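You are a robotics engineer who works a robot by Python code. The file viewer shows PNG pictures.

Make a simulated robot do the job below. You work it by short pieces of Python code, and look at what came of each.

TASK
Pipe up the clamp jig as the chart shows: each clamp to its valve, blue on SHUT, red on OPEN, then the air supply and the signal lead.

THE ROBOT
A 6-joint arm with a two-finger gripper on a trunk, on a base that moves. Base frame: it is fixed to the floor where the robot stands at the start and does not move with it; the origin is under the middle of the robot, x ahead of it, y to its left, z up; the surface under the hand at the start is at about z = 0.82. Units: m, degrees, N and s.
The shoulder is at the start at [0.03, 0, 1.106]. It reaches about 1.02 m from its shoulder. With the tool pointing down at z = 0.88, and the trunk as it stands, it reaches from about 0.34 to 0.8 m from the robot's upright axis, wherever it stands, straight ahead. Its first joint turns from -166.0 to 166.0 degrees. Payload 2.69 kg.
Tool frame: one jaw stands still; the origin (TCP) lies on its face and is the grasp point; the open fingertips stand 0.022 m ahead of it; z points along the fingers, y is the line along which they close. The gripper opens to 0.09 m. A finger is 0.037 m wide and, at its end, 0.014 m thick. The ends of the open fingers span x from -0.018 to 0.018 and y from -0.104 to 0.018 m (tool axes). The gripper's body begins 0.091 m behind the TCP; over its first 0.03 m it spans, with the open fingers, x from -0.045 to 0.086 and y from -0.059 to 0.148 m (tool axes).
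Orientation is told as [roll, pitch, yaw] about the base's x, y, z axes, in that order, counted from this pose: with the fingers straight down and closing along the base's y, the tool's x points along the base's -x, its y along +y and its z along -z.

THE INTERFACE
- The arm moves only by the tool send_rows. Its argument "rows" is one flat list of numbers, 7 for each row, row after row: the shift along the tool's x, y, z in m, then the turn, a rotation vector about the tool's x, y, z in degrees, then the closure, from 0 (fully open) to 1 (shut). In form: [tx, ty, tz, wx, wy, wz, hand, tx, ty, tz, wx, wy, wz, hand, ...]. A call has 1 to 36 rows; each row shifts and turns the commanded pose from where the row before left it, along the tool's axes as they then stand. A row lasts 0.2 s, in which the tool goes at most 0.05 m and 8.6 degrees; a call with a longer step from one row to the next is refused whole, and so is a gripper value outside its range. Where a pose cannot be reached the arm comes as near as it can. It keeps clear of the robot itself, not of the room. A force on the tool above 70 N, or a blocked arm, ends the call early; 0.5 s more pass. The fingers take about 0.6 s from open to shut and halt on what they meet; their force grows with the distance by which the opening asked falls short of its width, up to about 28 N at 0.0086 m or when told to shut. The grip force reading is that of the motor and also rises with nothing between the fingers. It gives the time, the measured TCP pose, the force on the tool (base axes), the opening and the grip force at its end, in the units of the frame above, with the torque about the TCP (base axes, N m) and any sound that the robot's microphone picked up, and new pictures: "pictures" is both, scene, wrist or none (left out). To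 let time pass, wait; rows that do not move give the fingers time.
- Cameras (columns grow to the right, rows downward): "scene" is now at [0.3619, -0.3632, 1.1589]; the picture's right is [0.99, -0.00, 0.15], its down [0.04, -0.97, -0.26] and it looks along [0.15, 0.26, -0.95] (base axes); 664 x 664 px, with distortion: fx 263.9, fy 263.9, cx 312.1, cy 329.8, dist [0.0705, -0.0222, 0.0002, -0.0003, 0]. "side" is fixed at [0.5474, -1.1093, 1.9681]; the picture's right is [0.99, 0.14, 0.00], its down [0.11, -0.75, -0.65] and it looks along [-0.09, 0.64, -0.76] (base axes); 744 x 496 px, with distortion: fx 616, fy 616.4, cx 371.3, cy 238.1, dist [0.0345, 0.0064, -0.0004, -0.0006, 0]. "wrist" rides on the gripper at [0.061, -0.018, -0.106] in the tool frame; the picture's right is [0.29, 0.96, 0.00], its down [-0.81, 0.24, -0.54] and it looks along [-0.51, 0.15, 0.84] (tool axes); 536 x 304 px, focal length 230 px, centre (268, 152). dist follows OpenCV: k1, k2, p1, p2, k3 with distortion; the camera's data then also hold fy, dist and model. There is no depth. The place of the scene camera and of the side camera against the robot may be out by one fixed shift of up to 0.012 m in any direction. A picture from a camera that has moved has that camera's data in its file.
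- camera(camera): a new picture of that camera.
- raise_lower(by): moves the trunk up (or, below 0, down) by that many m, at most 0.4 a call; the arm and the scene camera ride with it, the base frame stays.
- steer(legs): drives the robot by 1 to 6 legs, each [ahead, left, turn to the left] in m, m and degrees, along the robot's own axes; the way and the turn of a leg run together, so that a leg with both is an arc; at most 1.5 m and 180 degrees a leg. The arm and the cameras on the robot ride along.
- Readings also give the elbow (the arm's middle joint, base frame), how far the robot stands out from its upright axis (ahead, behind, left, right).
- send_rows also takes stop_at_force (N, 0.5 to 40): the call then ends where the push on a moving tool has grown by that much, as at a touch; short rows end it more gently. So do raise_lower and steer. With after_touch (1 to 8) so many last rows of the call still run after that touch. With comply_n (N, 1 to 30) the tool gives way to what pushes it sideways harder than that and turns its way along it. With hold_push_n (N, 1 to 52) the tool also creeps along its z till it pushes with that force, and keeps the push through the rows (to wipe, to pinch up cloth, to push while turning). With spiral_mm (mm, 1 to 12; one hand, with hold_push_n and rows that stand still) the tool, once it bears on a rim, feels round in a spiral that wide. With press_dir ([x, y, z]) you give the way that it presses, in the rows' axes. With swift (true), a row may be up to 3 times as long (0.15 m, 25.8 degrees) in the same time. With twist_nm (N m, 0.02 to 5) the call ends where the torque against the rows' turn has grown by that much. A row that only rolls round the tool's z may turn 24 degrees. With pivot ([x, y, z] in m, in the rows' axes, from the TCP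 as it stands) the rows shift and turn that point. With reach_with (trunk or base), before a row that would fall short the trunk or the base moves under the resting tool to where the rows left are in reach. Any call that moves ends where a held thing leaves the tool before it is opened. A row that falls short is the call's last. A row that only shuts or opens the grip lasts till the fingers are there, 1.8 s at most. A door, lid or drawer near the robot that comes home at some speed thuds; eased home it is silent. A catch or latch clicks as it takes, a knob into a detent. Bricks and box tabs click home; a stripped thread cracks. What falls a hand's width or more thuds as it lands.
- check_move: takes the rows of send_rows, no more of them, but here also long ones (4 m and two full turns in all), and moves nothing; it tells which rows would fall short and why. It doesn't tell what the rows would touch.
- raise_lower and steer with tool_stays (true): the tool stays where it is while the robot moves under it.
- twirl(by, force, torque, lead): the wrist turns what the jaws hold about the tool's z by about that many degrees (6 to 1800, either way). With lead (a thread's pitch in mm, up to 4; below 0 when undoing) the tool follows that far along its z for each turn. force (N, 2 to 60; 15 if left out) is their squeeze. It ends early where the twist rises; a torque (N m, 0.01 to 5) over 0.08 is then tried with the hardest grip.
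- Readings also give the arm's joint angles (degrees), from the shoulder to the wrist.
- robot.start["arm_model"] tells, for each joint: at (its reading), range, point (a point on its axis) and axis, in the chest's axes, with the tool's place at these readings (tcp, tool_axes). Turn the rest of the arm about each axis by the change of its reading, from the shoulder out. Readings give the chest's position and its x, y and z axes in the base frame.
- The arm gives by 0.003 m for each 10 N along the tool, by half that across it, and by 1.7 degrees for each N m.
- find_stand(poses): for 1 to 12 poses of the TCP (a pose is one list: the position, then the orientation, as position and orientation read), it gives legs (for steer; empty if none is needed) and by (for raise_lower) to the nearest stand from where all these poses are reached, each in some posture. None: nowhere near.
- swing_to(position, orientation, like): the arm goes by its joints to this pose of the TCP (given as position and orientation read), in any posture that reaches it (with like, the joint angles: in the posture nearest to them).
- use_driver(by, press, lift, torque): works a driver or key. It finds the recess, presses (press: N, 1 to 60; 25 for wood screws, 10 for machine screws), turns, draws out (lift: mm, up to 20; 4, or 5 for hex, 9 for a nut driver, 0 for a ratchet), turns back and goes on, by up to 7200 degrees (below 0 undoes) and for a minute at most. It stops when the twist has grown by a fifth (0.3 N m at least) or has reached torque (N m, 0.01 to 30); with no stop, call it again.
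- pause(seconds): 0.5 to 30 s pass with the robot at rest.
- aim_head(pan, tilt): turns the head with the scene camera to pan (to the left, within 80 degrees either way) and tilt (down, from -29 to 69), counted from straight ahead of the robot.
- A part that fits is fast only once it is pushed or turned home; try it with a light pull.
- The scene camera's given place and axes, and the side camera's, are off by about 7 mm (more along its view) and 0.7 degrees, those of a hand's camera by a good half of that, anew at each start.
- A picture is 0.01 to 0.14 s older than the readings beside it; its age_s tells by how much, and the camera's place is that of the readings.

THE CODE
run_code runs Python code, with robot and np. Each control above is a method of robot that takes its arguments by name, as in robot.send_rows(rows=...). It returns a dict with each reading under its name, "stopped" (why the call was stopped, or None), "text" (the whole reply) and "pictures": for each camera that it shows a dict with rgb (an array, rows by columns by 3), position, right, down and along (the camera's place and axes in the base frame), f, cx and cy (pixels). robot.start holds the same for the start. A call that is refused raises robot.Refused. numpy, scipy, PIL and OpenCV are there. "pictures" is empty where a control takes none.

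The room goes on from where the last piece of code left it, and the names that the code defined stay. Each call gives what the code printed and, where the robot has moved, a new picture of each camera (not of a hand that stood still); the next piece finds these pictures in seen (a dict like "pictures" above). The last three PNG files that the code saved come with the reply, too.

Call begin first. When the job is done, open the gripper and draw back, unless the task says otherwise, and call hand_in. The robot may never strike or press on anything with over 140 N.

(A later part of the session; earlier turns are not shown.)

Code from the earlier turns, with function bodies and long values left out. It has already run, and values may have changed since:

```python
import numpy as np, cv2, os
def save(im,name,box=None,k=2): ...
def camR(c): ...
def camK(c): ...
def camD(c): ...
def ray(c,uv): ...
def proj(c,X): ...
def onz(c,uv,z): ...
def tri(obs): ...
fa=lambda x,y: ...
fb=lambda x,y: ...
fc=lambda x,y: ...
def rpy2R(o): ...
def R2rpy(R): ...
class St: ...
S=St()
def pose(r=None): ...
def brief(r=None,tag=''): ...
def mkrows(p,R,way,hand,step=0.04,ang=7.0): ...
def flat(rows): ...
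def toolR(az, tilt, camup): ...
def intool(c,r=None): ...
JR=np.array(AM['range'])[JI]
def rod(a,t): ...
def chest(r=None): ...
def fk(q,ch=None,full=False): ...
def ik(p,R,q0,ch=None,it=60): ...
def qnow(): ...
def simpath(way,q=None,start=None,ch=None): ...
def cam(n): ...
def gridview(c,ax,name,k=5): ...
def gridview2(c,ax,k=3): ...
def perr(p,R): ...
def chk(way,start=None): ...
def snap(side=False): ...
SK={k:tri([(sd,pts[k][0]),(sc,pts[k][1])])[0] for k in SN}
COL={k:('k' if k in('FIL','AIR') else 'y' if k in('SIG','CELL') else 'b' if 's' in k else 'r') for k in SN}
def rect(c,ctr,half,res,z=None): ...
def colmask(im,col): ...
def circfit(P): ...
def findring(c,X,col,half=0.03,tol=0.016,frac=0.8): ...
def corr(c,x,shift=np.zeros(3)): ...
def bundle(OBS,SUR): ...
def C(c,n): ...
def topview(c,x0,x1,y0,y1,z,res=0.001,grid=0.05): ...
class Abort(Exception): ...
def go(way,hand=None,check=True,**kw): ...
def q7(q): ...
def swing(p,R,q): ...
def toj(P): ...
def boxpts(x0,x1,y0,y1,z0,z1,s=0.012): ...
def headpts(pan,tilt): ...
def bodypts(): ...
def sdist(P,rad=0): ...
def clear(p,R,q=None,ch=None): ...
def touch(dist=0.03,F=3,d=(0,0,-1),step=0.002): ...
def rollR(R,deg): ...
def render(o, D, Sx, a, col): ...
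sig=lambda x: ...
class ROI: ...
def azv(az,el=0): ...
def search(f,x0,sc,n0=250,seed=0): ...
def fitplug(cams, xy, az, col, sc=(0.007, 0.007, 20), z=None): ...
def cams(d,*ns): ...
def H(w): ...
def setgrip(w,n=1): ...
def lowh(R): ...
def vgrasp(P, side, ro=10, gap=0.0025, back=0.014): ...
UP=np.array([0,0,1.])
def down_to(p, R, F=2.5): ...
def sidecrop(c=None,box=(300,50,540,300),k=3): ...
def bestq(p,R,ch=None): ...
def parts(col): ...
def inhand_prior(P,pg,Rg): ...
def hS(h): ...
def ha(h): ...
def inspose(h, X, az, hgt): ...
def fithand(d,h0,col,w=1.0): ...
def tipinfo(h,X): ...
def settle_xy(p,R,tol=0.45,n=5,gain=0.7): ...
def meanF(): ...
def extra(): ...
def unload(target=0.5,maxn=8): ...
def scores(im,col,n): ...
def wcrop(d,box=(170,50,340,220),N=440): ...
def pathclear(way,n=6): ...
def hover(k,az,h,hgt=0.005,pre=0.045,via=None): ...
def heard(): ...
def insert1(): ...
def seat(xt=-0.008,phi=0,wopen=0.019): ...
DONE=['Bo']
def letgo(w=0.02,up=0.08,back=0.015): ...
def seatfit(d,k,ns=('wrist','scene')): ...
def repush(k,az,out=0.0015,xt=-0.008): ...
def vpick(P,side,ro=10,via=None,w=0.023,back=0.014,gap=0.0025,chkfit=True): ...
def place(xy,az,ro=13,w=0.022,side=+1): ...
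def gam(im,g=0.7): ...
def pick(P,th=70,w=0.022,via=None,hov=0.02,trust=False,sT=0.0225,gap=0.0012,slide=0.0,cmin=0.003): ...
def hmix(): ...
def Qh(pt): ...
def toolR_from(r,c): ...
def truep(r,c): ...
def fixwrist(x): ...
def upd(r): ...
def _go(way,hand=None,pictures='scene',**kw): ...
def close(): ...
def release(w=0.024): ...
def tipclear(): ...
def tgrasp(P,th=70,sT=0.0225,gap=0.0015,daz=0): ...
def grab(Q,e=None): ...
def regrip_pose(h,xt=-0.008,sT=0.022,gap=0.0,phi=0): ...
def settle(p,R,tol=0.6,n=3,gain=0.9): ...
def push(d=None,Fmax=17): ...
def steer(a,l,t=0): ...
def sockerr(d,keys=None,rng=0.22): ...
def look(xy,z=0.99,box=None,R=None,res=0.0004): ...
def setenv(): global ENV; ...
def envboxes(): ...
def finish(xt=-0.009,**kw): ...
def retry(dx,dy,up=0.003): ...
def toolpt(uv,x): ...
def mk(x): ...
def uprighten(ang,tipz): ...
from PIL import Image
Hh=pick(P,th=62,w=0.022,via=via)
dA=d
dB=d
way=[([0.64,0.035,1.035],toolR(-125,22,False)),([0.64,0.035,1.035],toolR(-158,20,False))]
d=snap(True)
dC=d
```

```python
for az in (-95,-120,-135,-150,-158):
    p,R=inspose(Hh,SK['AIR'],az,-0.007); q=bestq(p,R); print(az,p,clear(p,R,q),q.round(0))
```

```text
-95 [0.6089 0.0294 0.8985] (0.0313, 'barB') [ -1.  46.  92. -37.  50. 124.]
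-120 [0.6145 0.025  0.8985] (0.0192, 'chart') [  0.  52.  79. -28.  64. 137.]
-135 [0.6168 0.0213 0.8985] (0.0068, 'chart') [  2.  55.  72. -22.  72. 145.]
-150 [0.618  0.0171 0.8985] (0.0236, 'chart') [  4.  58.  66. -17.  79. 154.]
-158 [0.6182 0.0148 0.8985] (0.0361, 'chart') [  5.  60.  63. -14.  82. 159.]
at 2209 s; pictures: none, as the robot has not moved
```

```python
def proj_pin(c,X):
    X=np.atleast_2d(X)-np.array(c['position']); z=X@np.array(c['along'])
    return np.c_[c['cx']+c['f']*(X@np.array(c['right']))/z,c['cy']+c['f']*(X@np.array(c['down']))/z],z
gx,gy,gz=np.meshgrid(np.arange(0.52,0.74,0.002),np.arange(-0.07,0.12,0.002),np.arange(0.83,0.97,0.002),indexing='ij')
G=np.c_[gx.ravel(),gy.ravel(),gz.ravel()]
def colmask(im,col):
    im=im.astype(float); r,g,b=im[...,0],im[...,1],im[...,2]
    m=((b>1.7*r)&(b>1.35*g)&(b>70)) if col=='b' else ((r>1.8*g)&(r>1.8*b)&(r>70))
    return cv2.dilate(m.astype(np.uint8),np.ones((3,3),np.uint8))>0
def fingermask(im):
    m=np.zeros(im.shape[:2],np.uint8)
    cv2.fillPoly(m,[np.array([[0,170],[100,130],[215,85],[250,88],[262,105],[295,102],[335,160],[390,304],[0,304]])],1); return m>0
vox={}
for col in 'br':
    hit=np.zeros(len(G),int); bad=np.zeros(len(G),bool)
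    for dd in (dA,dB,dC):
        c=C(dd['wrist'],'wrist'); uv,z=proj_pin(c,G); u=np.round(uv[:,0]).astype(int); v=np.round(uv[:,1]).astype(int)
        ins=(z>0)&(u>=0)&(u<536)&(v>=0)&(v<304); u=u.clip(0,535); v=v.clip(0,303)
        vis=ins&~fingermask(dd['wrist']['rgb'])[v,u]; m=colmask(dd['wrist']['rgb'],col)[v,u]
        hit+=vis&m; bad|=vis&~m
    c=C(dC['side'],'side'); uv,z=proj_pin(c,G); u=np.round(uv[:,0]).astype(int).clip(0,743); v=np.round(uv[:,1]).astype(int).clip(0,495)
    im=dC['side']['rgb'].astype(float); ms=(im[...,2]>1.15*im[...,0]+8) if col=='b' else (im[...,0]>1.5*im[...,1])
    ms=cv2.dilate(ms.astype(np.uint8),np.ones((5,5),np.uint8))>0
    vox[col]=G[(hit>=2)&~bad&ms[v,u]]
    print(col,len(vox[col]))
import matplotlib
```

```text
b 5162
r 8352
Traceback (most recent call last):
  File "code210", line 26, in <module>
    import matplotlib
ModuleNotFoundError: No module named 'matplotlib'
at 2209 s; pictures: none, as the robot has not moved
```

```python
def plan_view(poses):
    k=4500; x0,y1=0.52,0.12; im=np.full((int(0.19*k),int(0.22*k),3),255,np.uint8)
    T=lambda p:(int((p[0]-x0)*k),int((y1-p[1])*k))
    for col in 'br':
        V=vox[col]; V=V[np.argsort(V[:,2])]
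        for p in V:
            t=np.clip((p[2]-0.85)/0.11,0,1); c=(int(200*(1-t)),int(230*(1-t)),255) if col=='b' else (255,int(230*(1-t)),int(200*(1-t)))
            cv2.circle(im,T(p),4,c,-1)
    for kk in ('AIR','s1','s2','o1','o2','Bo','Bs'): cv2.circle(im,T(SK[kk]),int(0.007*k),(0,0,0),2); cv2.putText(im,kk,T(SK[kk]+[0.008,0,0]),0,0.6,(0,0,0),2)
    for (p,R),cc in poses:
        for zz in (0.022,-0.02,-0.06):
            for ya,yb in ((0,0.017),(-0.047,-0.0135)):
                q=np.array([T(p+R@np.array([x,y,zz])) for x,y in ((-.0185,ya),(.0185,ya),(.0185,yb),(-.0185,yb))]); cv2.polylines(im,[q],True,cc,2 if zz>0 else 1)
    return im
p,R=inspose(Hh,SK['AIR'],-158,-0.007)
Image.fromarray(plan_view([((p,R),(0,150,0))])).save('a.png')
V=vox['b']
for y in np.arange(-0.02,0.07,0.01):
    m=(abs(V[:,1]-y)<0.002)&(V[:,0]>0.555)&(V[:,0]<0.595)
    if m.any(): print(round(y,3),V[m].min(0)[[0,2]],np.median(V[m],0)[[0,2]],V[m].max(0)[[0,2]])
```

```text
-0.02 [0.564 0.868] [0.588 0.926] [0.594 0.938]
-0.01 [0.566 0.916] [0.584 0.939] [0.594 0.948]
0.0 [0.582 0.912] [0.589 0.926] [0.594 0.938]
0.01 [0.564 0.908] [0.582 0.926] [0.59  0.966]
0.02 [0.564 0.904] [0.58  0.918] [0.586 0.968]
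0.03 [0.572 0.888] [0.574 0.898] [0.578 0.918]
0.04 [0.562 0.864] [0.588 0.948] [0.592 0.954]
at 2209 s; pictures: a.png
```

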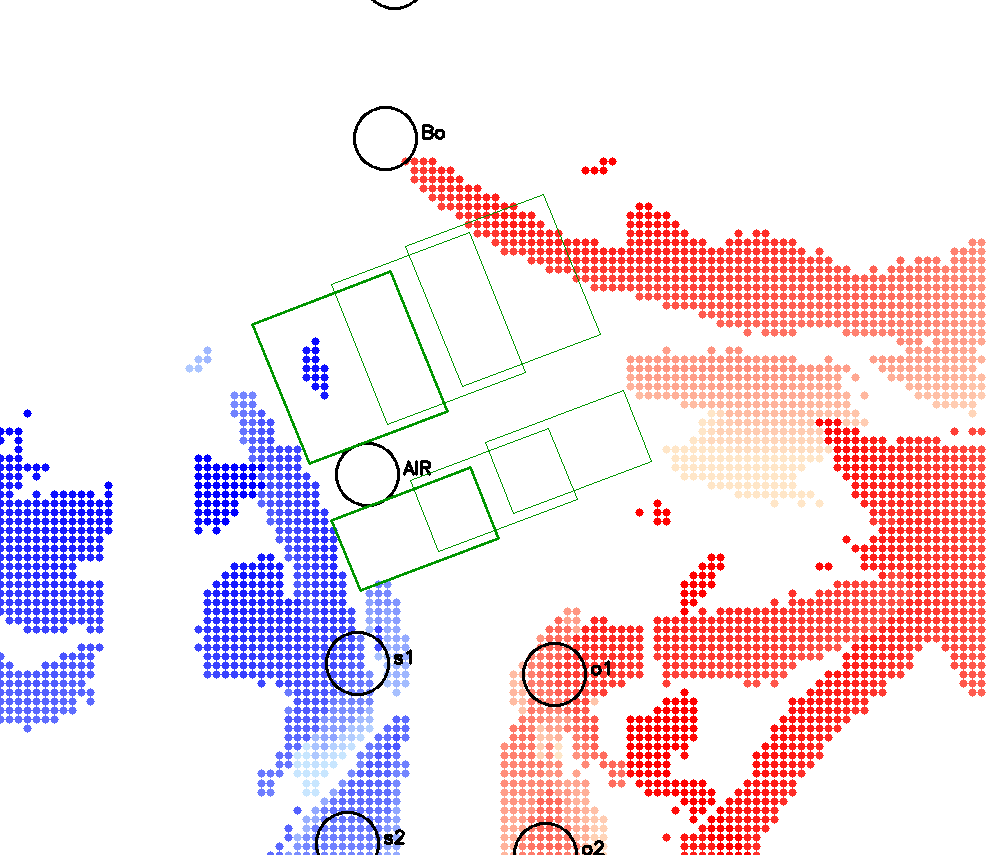

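```python
d=snap(); h2,q,im=fithand(d,Hh,'k'); print(Hh,h2,q)
Hh=(Hh+h2)/2
AZ=-156
p,R=inspose(Hh,SK['AIR'],AZ,0.005); off=np.array([0.010,0,0])
way=[(p+off+0.09*UP,R),(p+off+0.04*UP,R)]
print(simpath(way+[(p,R)]),pathclear(way+[(p+off,R),(p,R)]))
go(way[:1],step=0.01,ang=4); go(way[1:],step=0.006,stop_at_force=4)
brief(); d=snap(True); print(sockerr(d))
save(d['side']['rgb'],'a.png',(380,80,560,260),5)
save(d['wrist']['rgb'],'b.png',None,2.5)
```

```text
[-0.0042 -0.0068  0.0255 62.4186 -2.5139] [-0.0037 -0.0072  0.0261 63.0096 -0.9225] 0.69
{'margin': np.float64(15.1), 'err': np.float64(0.0), 'jump': np.float64(1.9), 'qs': [array([  5.,  54.,  57., -14.,  92., 154.]), array([  5.,  57.,  59., -14.,  88., 156.]), array([  5.,  59.,  63., -14.,  82., 157.])]} (-0.0022, 'jig')
 t 2213.6 p [0.62813, 0.01432, 0.95349] o [1.687, -27.082, -156.61] F [1.2, -0.8, 0.4] w 0.013 g 28.0 q [4.8, 56.3, 0.0, 59.7, -13.7, 87.4, 155.6] 
   >> joints allow a turn about the tool's z of: [10.0, -320.0]
{'wrist': [], 'scene': []}
at 2214 s; pictures: scene, wrist, side, a.png, b.png
```

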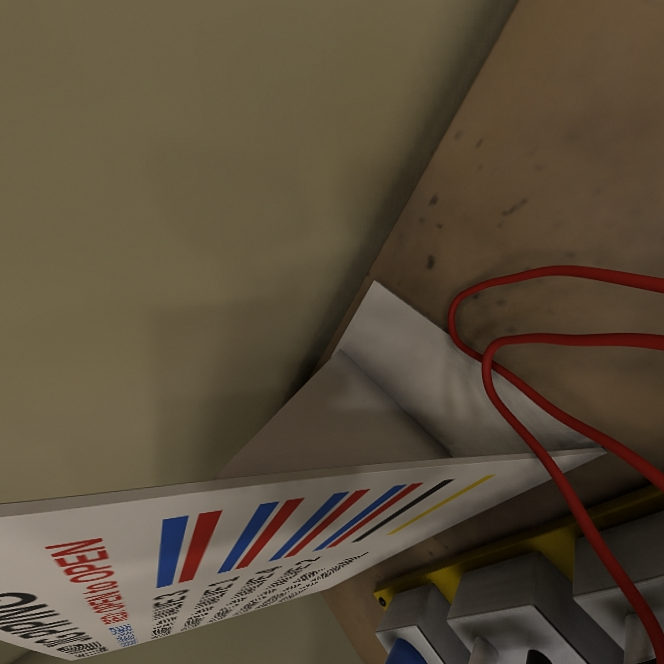

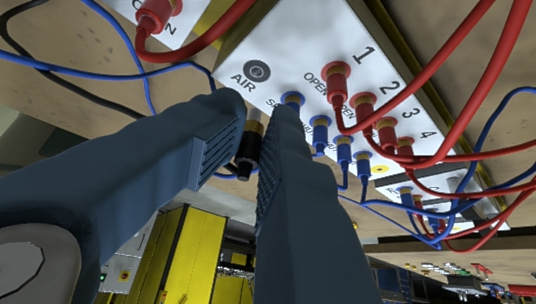

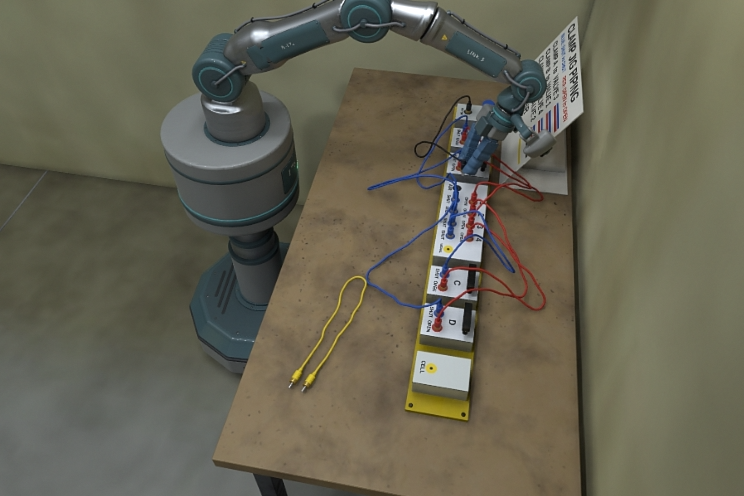

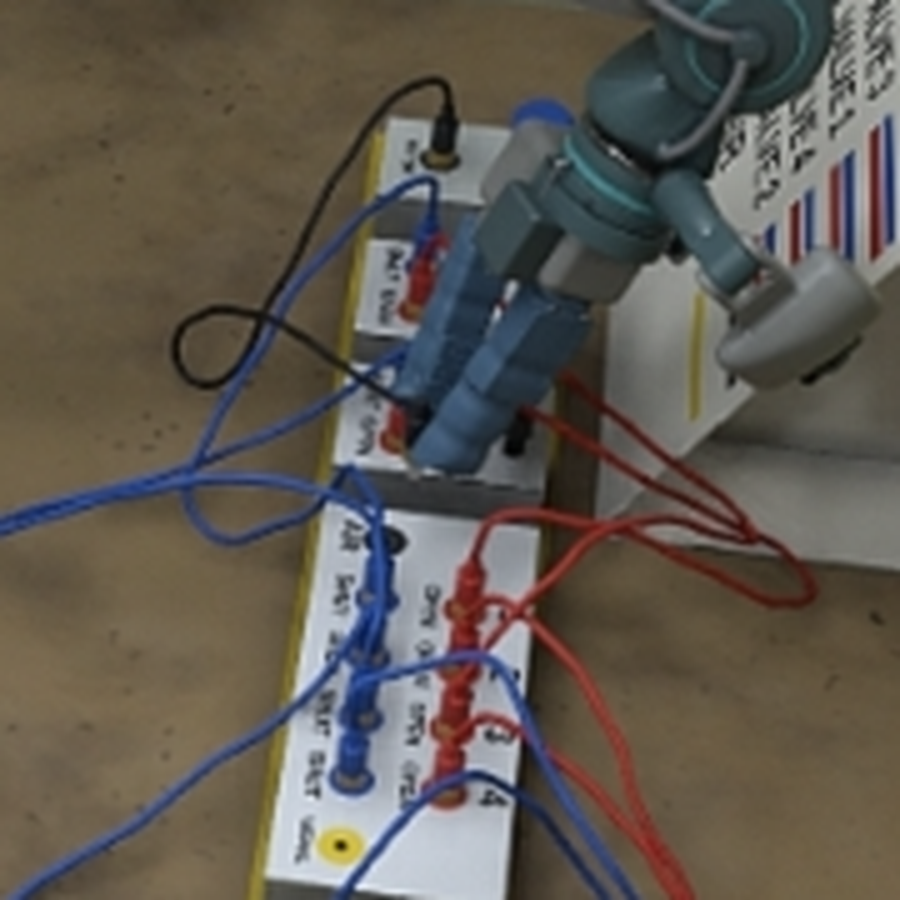

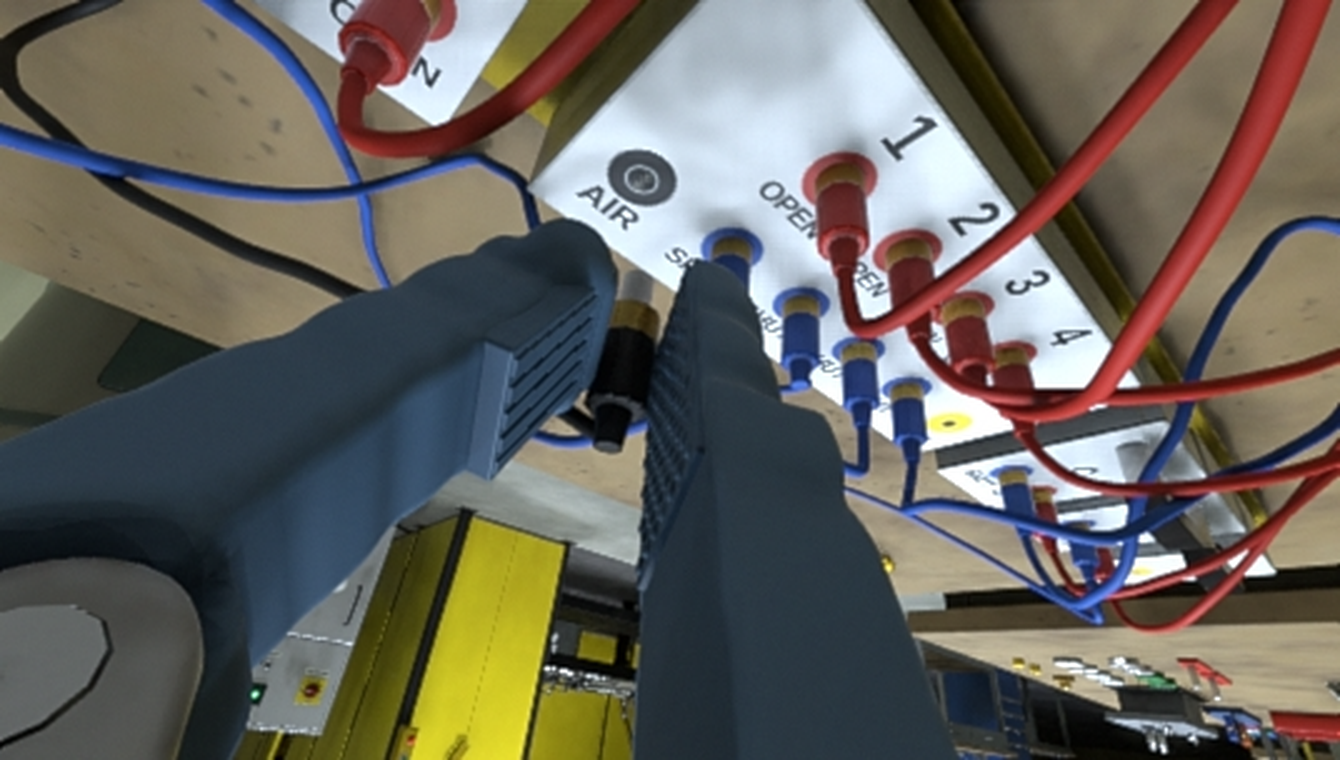

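```python
def ringfit(d,k,r0=0.010,show=True):
    # fit the outer edge of the socket ring (dark on white) in the face plane
    c=C(d['wrist'],'wrist'); g=cv2.cvtColor(d['wrist']['rgb'],cv2.COLOR_RGB2GRAY).astype(np.float32) if COL[k]!='y' else d['wrist']['rgb'][...,2].astype(np.float32)
    from scipy.ndimage import map_coordinates
    from scipy.optimize import minimize
    fm=fingermask(d['wrist']['rgb']); an=np.linspace(0,2*np.pi,72,endpoint=False); U=np.c_[np.cos(an),np.sin(an),0*an]
    def sc(x):
        X=SK[k]+np.r_[x[:2],0]/1000
        a,_=proj_pin(c,X+U*(x[2]+0.8)/1000); b,_=proj_pin(c,X+U*(x[2]-0.8)/1000)
        ok=~fm[a[:,1].astype(int).clip(0,303),a[:,0].astype(int).clip(0,535)]
        return -((map_coordinates(g,a[:,::-1].T,order=1)-map_coordinates(g,b[:,::-1].T,order=1))*ok).mean()
    best=min((minimize(sc,[i,j,r0*1000],method='Nelder-Mead',options=dict(initial_simplex=np.array([[i,j,r0*1000]]*4)+np.r_[np.zeros((1,3)),np.eye(3)*0.7])) for i in(-1.5,0,1.5) for j in(-1.5,0,1.5)),key=lambda r:r.fun)
    return best.x.round(2),round(-best.fun,1)
print(ringfit(d,'AIR'),ringfit(dC,'AIR'),ringfit(dA,'AIR'))
go([(p+off+0.004*UP,R)],step=0.006,stop_at_force=4); brief()
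if not S.r['stopped']:
    d=snap(); print(ringfit(d,'AIR'))
    go([(p+0.002*UP,R)],step=0.004,stop_at_force=4); brief()
    if not S.r['stopped']:
        settle(p,R,n=1); settle_xy(p,R); d=snap(True); print('tip',tipinfo(Hh,SK['AIR']),meanF(),S.r['joint angles'],ringfit(d,'AIR'))
        pp,RR=pose(); ro=ROI(C(d['wrist'],'wrist'),'wrist',pp+RR@hS(Hh),S.col,0.034)
        save(np.hstack([ro.show(pp+RR@hS(Hh),RR@ha(Hh)),wcrop(d,(195,70,315,190)),cv2.resize(d['wrist']['rgb'],(776,440))]),'a.png',None,1)
        S.k='AIR'; S.az=AZ; S.h=Hh
```

```text
(array([ 0.25, -0.91, 10.87]), np.float64(130.6)) (array([ 0.04, -0.63, 10.86]), np.float64(110.2)) (array([ 0.55, -0.52, 10.78]), np.float64(112.8))
 t 2215.8 p [0.62762, 0.01492, 0.91693] o [1.693, -27.099, -156.618] F [0.3, 0.2, 0.6] w 0.013 g 28.2 q [4.7, 58.8, 0.0, 60.7, -13.8, 84.1, 156.4] 
   >> joints allow a turn about the tool's z of: [10.0, -320.0]
(array([ 8.92, -6.23,  0.8 ]), np.float64(39.3))
 t 2217.4 p [0.61739, 0.01527, 0.91483] o [1.736, -27.041, -156.624] F [0.5, -0.9, 0.3] w 0.013 g 28.0 q [4.8, 57.3, 0.0, 64.2, -13.8, 82.1, 156.9] 
   >> joints allow a turn about the tool's z of: [10.0, -330.0]
tip [0.3 0.2 5.9] [-0.06  0.01 -0.21] [4.8, 57.7, 0.0, 63.9, -13.8, 82.1, 156.9] (array([ 3.32, -0.58,  8.12]), np.float64(19.2))
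at 2220 s; pictures: scene, wrist, side, a.png
```

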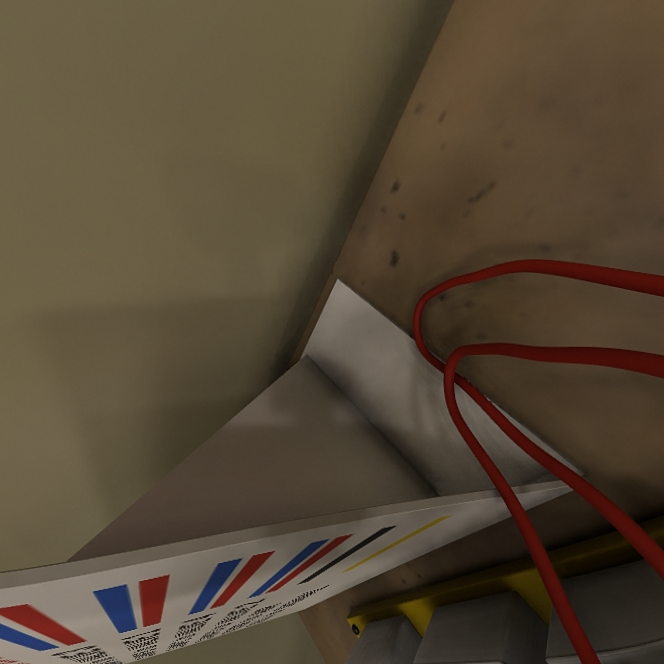

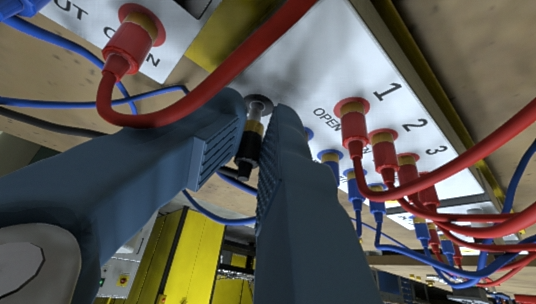

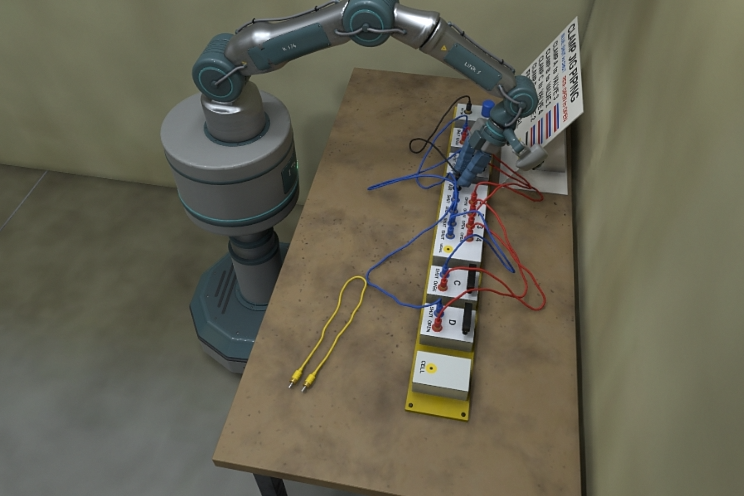

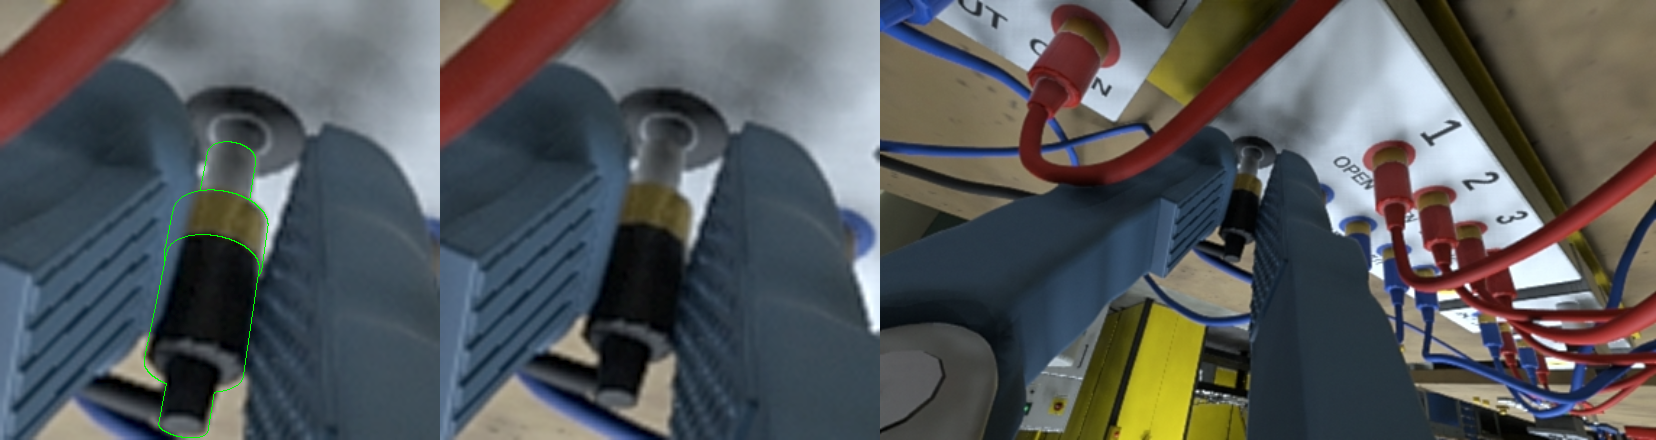

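```python
retry(0.3,-0.7,up=-0.002)
ok=insert1(); print(ok); brief()
pr,Rr,h2=regrip_pose(S.h,-0.009,0.0215); print(simpath([(pr,Rr),(pr-0.006*UP,Rr),(pr+0.08*UP,Rr)]))
d=snap(True); save(d['wrist']['rgb'],'b.png',None,2.5)
```

```text
retry at [-0.1 -1.6  4.2] [-0.11 -0.11  0.09]
in [ 0.3 -0.6 -6.3] [-1.93  2.54  7.14] tipclear 1.7 2.8/-0.1 1.4/-0.3 -0.3/1.0 -1.6/2.5 -2.7/3.6 -3.2/4.4 -5.2/3.8 -5.7/4.9 -6.3/7.1
True
 t 2229.9 p [0.61863, 0.01415, 0.89952] o [1.463, -27.299, -156.581] F [-2.7, 2.1, 7.2] w 0.013 g 27.8 q [4.9, 59.2, 0.0, 63.1, -13.8, 81.7, 156.9] 
   >> mean force: [-1.93, 2.54, 7.14] | joints allow a turn about the tool's z of: [10.0, -330.0]
{'margin': np.float64(16.0), 'err': np.float64(0.0), 'jump': np.float64(5.1), 'qs': [array([ 11.,  44.,  89.,   0.,  47., 146.]), array([ 11.,  45.,  89.,   0.,  46., 146.]), array([ 11.,  38.,  86.,   0.,  56., 146.])]}
at 2230 s; pictures: scene, wrist, side, b.png
```

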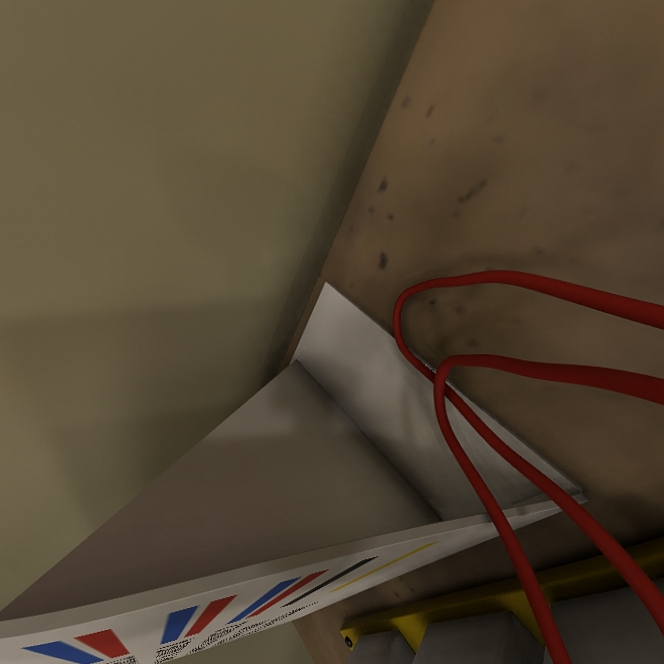

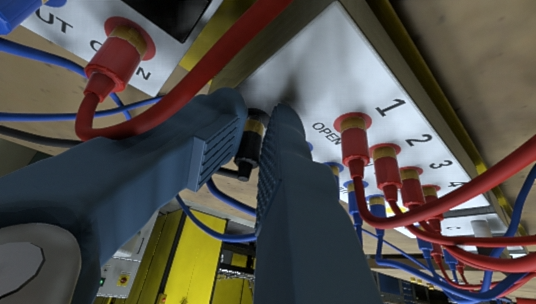

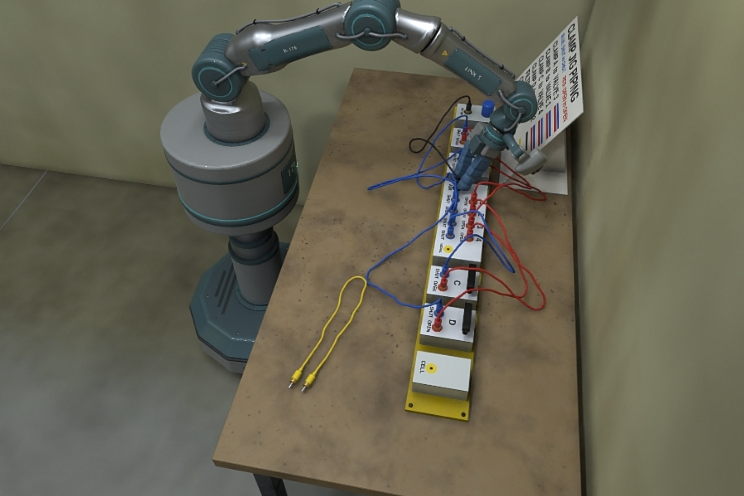

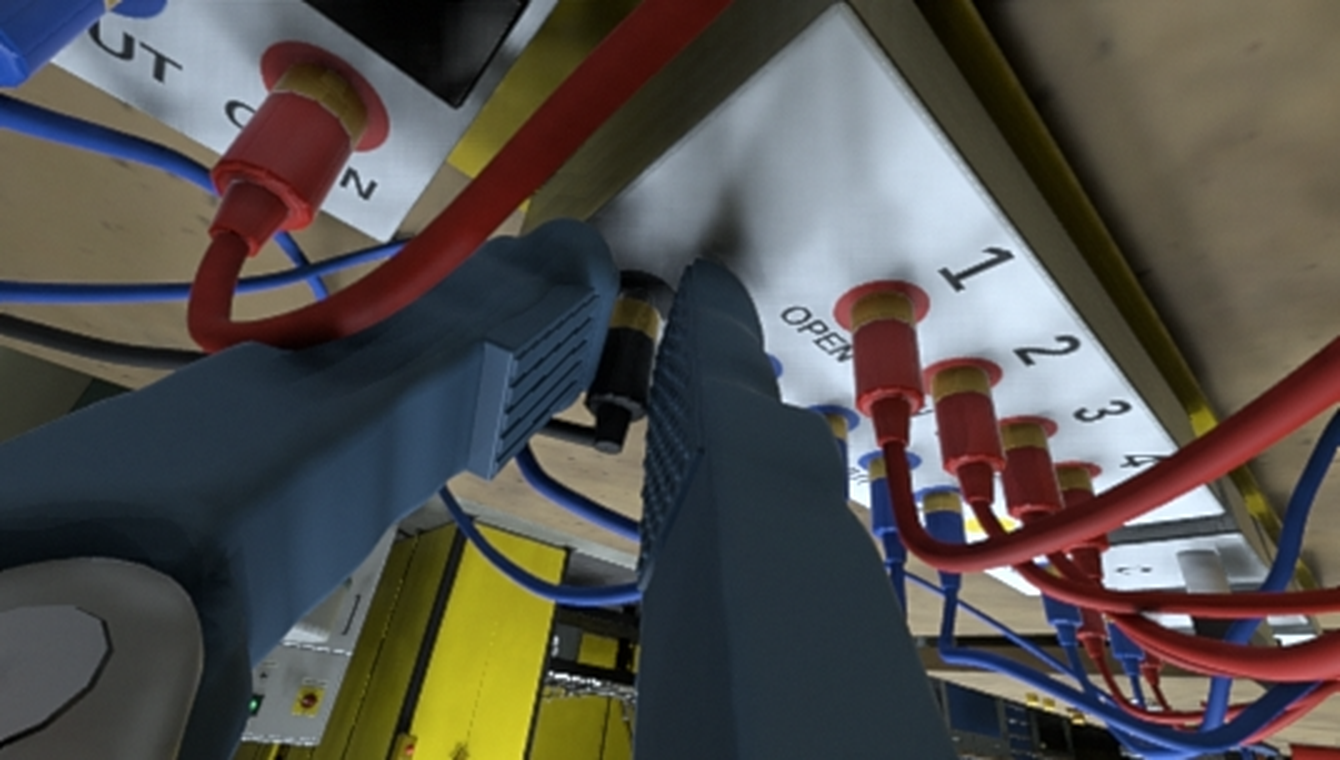

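```python
ok=seat(xt=-0.009); print(ok); brief()
```

```text
regrip [ 0.6 -0.5 -6.8] [ 0.61 -1.11  0.1 ] 0.0134 27.9
['heard: snap'] [  0.6  -0.4 -12.4]
push [  0.7  -0.4 -12.4] [-1.02 -1.88 18.14] tipclear 5.3 -6.8/2.8 -7.0/6.8 -7.8/9.7 -10.3/9.9 -12.4/9.1 -12.4/13.3 -12.4/18.1
eased [ 0.39 -2.05  5.34] [  0.6  -0.4 -12.4] []
True
 t 2245.4 p [0.61326, 0.01167, 0.89917] o [0.288, 0.023, -155.786] F [1.5, -2.9, 3.8] w 0.0134 g 27.9 q [10.3, 44.1, 0.0, 89.5, -0.3, 46.0, 146.4] 
   >> mean force: [1.67, -2.05, 4.39] | joints allow a turn about the tool's z of: [20.0, -310.0]
at 2245 s; pictures: scene, wrist, side, a.png
```

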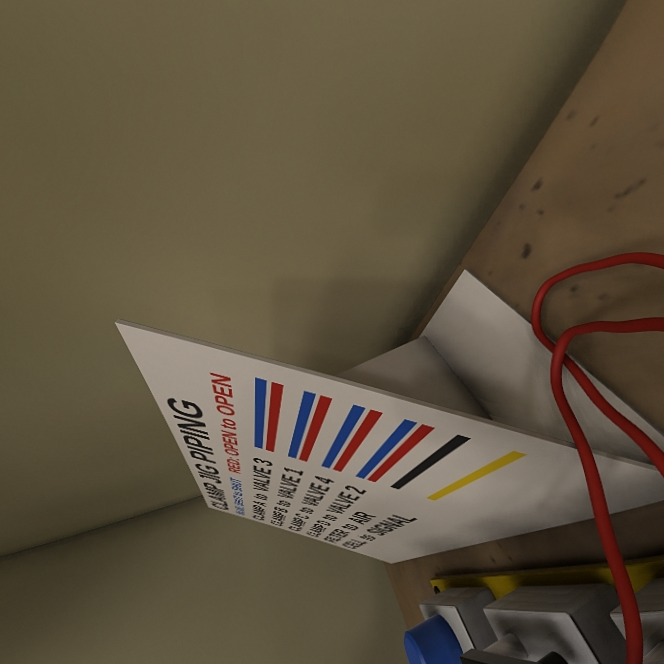

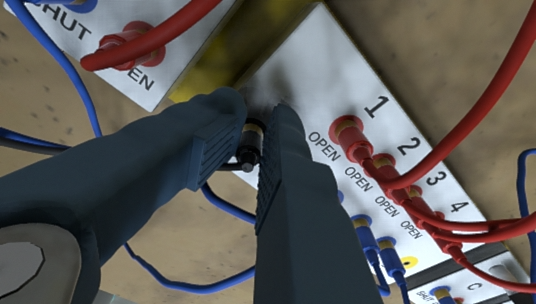

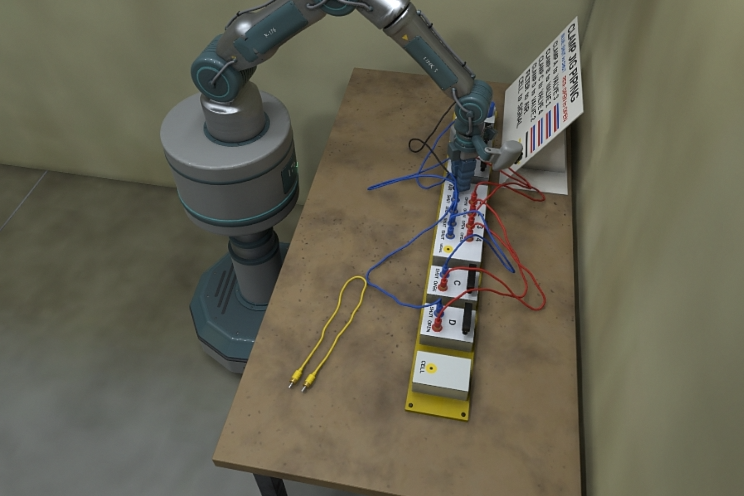

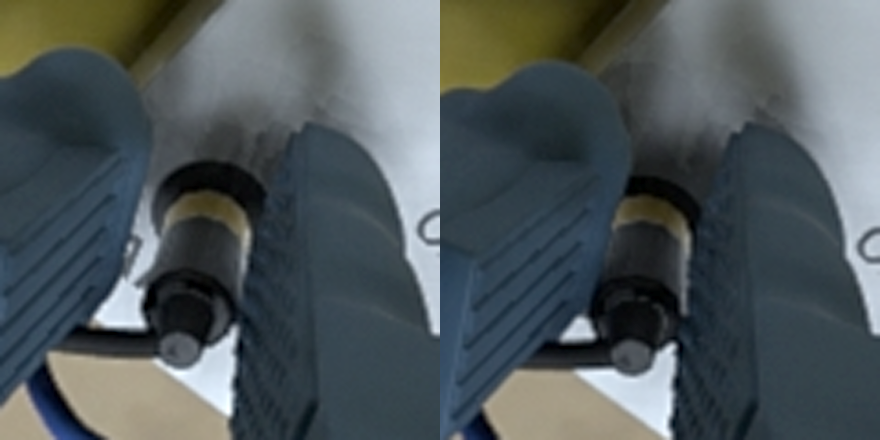

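```python
release(0.02); p,R=S.cmd; p=p+0.0012*R[:,1]
go([(p,R),(p+0.005*R[:,0]+0.004*UP,R),(p+0.008*R[:,0]+0.04*UP,R)],step=0.006,stop_at_force=5); brief()
if not S.r['stopped']:
    go([(p+0.015*R[:,0]+0.13*UP,R)],step=0.015); DONE.append('AIR'); setenv(); print(DONE,heard())
brief(); d=snap(True)
save(d['side']['rgb'],'a.png',(380,80,560,260),5)
save(d['wrist']['rgb'],'b.png',None,2.5)
```

```text
t 2249.6 p [0.62018, 0.01371, 0.93687] o [0.092, 0.327, -155.778] F [0.0, -0.8, 0.8] w 0.02 g 0.0 q [10.2, 41.6, 0.0, 87.4, 0.1, 50.4, 146.2] 
   >> joints allow a turn about the tool's z of: [20.0, -310.0]
['Bo', 'o1', 's1', 'Bs', 'o2', 'Do', 'Ao', 'o3', 'o4', 'Co', 'Ds', 's2', 's3', 'As', 's4', 'Cs', 'FIL', 'AIR'] []
 t 2251.5 p [0.62534, 0.01561, 1.02671] o [0.086, 0.308, -155.778] F [-0.6, -0.2, -0.1] w 0.02 g 0.1 q [9.9, 36.1, 0.0, 82.3, 0.1, 61.1, 146.5] 
   >> joints allow a turn about the tool's z of: [20.0, -310.0]
at 2252 s; pictures: scene, wrist, side, a.png, b.png
```

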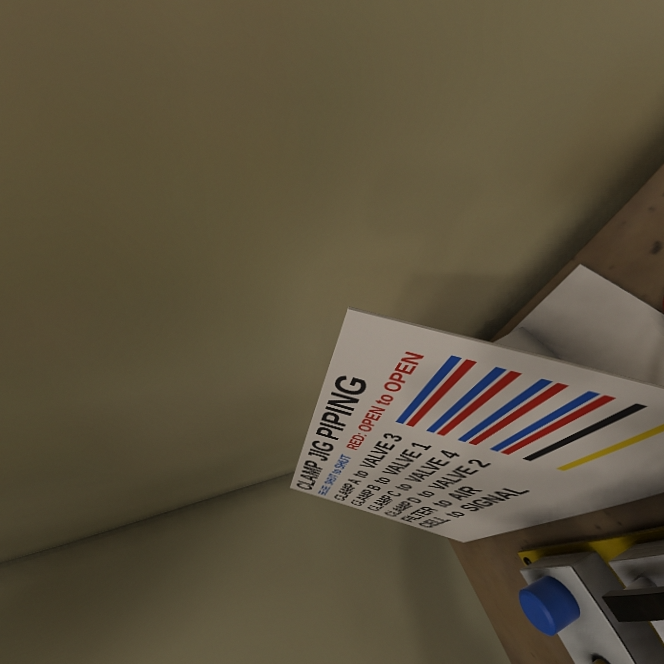

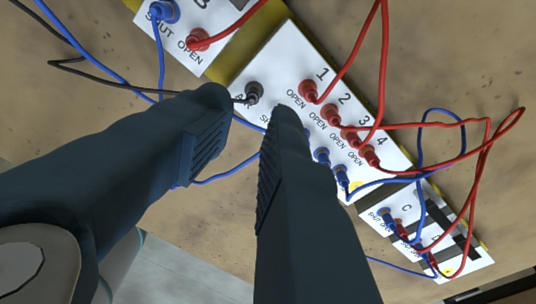

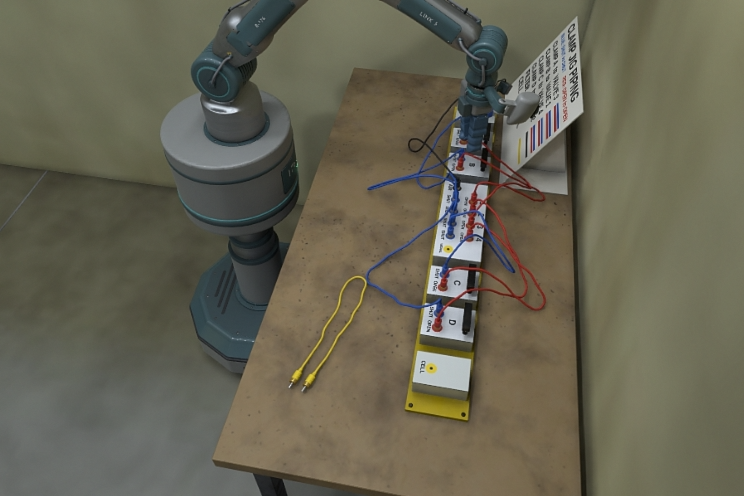

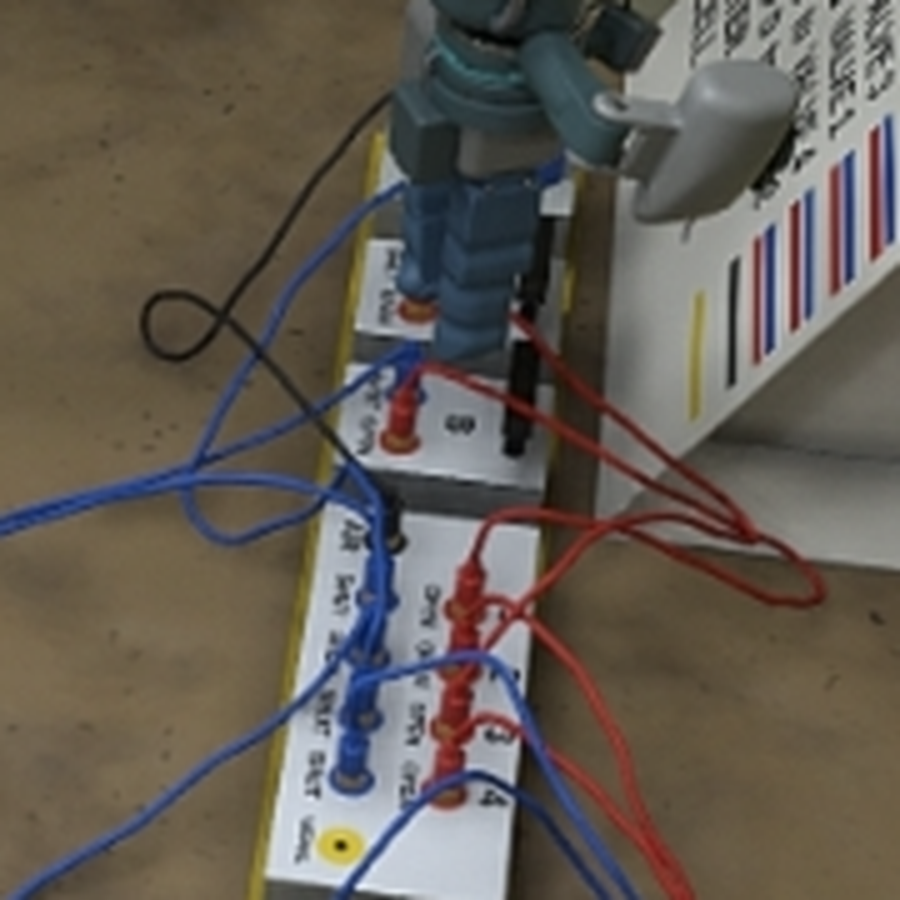

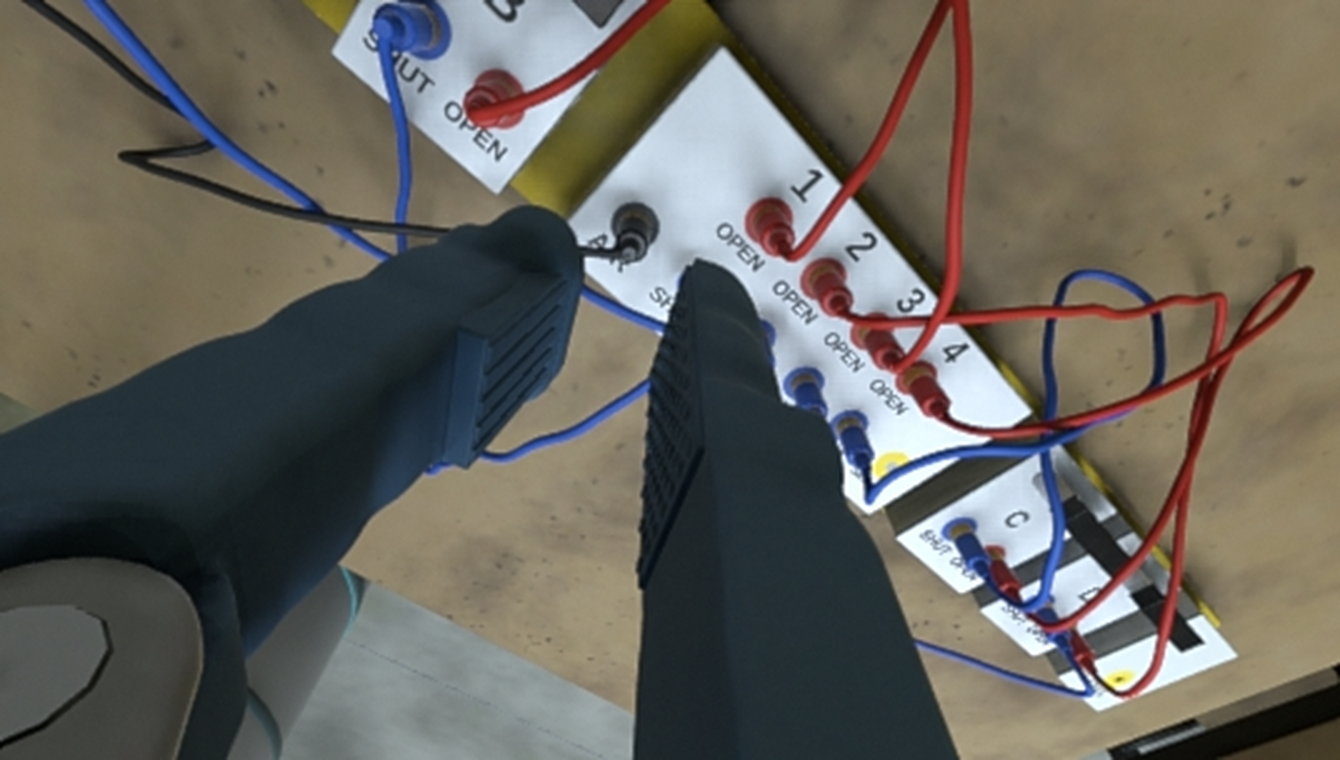

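```python
way=[([0.55,0.03,1.08],toolR(-120,0,False)),([0.44,0.10,1.08],toolR(-30,0,False)),([0.42,0.24,1.06],toolR(0,0,False))]
print(simpath(way),pathclear(way))
go(way)
upd(robot.aim_head(pan=-55,tilt=10))
go([([0.42,0.27,0.97],toolR(0,0,False))],stop_at_force=4)
d=snap(True); brief(); print(C(d['scene'],'scene')['position'],C(d['scene'],'scene')['along'])
```

```text
{'margin': np.float64(28.2), 'err': np.float64(0.0), 'jump': np.float64(4.4), 'qs': [array([ 10.,  24.,  95.,   0.,  61., 111.]), array([  3.,   9., 117.,   0.,  55.,  27.]), array([-16.,  10., 119.,   0.,  51.,  16.])]} (0.0766, 'plugAIR')
 t 2264.9 p [0.42093, 0.26761, 0.97392] o [0.113, -0.173, 0.13] F [0.7, 0.0, 0.3] w 0.02 g 0.0 q [-19.5, 18.6, 0.0, 122.0, 0.1, 39.0, 19.9] 
   >> mean force: [-0.25, -0.16, 0.03] | joints allow a turn about the tool's z of: [150.0, -190.0]
[0.5045 0.3588 1.0828] [ 0.8043 -0.1804 -0.5661]
at 2265 s; pictures: scene, wrist, side
```

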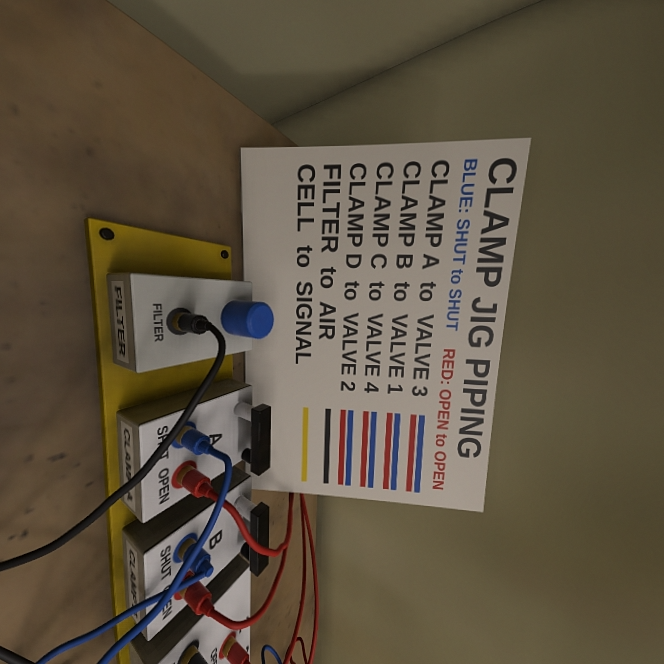

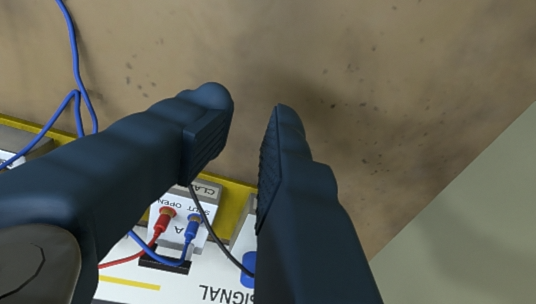

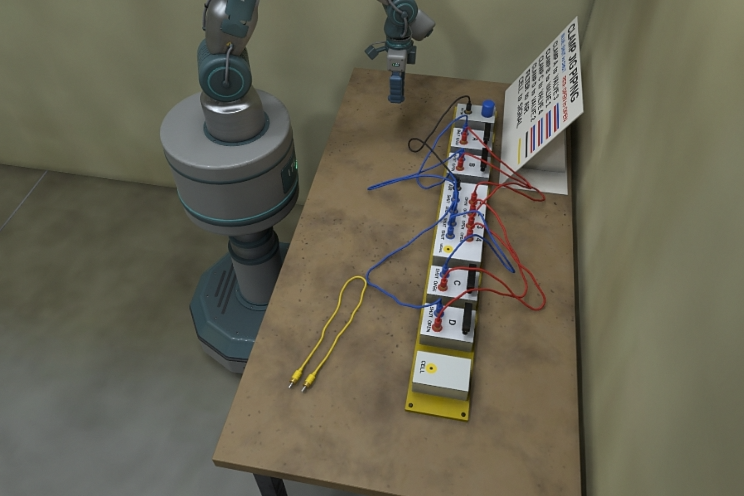

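```python
go([([0.39,0.21,0.97],toolR(0,0,False)),([0.39,0.20,0.875],toolR(0,0,False))],stop_at_force=3)
d=snap(True); brief()
ims=[seatfit(d,k,('scene',)) for k in ('FIL','As','Ao','Bs','Bo')]
save(np.hstack(ims),'a.png',None,1)
```

```text
t 2272.3 p [0.39012, 0.19775, 0.8781] o [0.133, -0.168, 0.13] F [-0.6, -0.5, -0.1] w 0.02 g 0.1 q [-11.4, 26.2, 0.0, 132.7, 0.3, 20.8, 11.6] 
   >> mean force: [-0.16, 0.29, -0.31] | joints allow a turn about the tool's z of: [160.0, -180.0]
FIL [('scene', array([ 0.1, -0.1,  1.4]))]
As [('scene', array([ 0.3, -0.3,  1. ]))]
Ao [('scene', array([-0. , -0.1,  0.6]))]
Bs [('scene', array([-0.2, -0.3,  1.5]))]
Bo [('scene', array([ 0.1, -0.1,  1. ]))]
at 2272 s; pictures: scene, wrist, side, a.png
```

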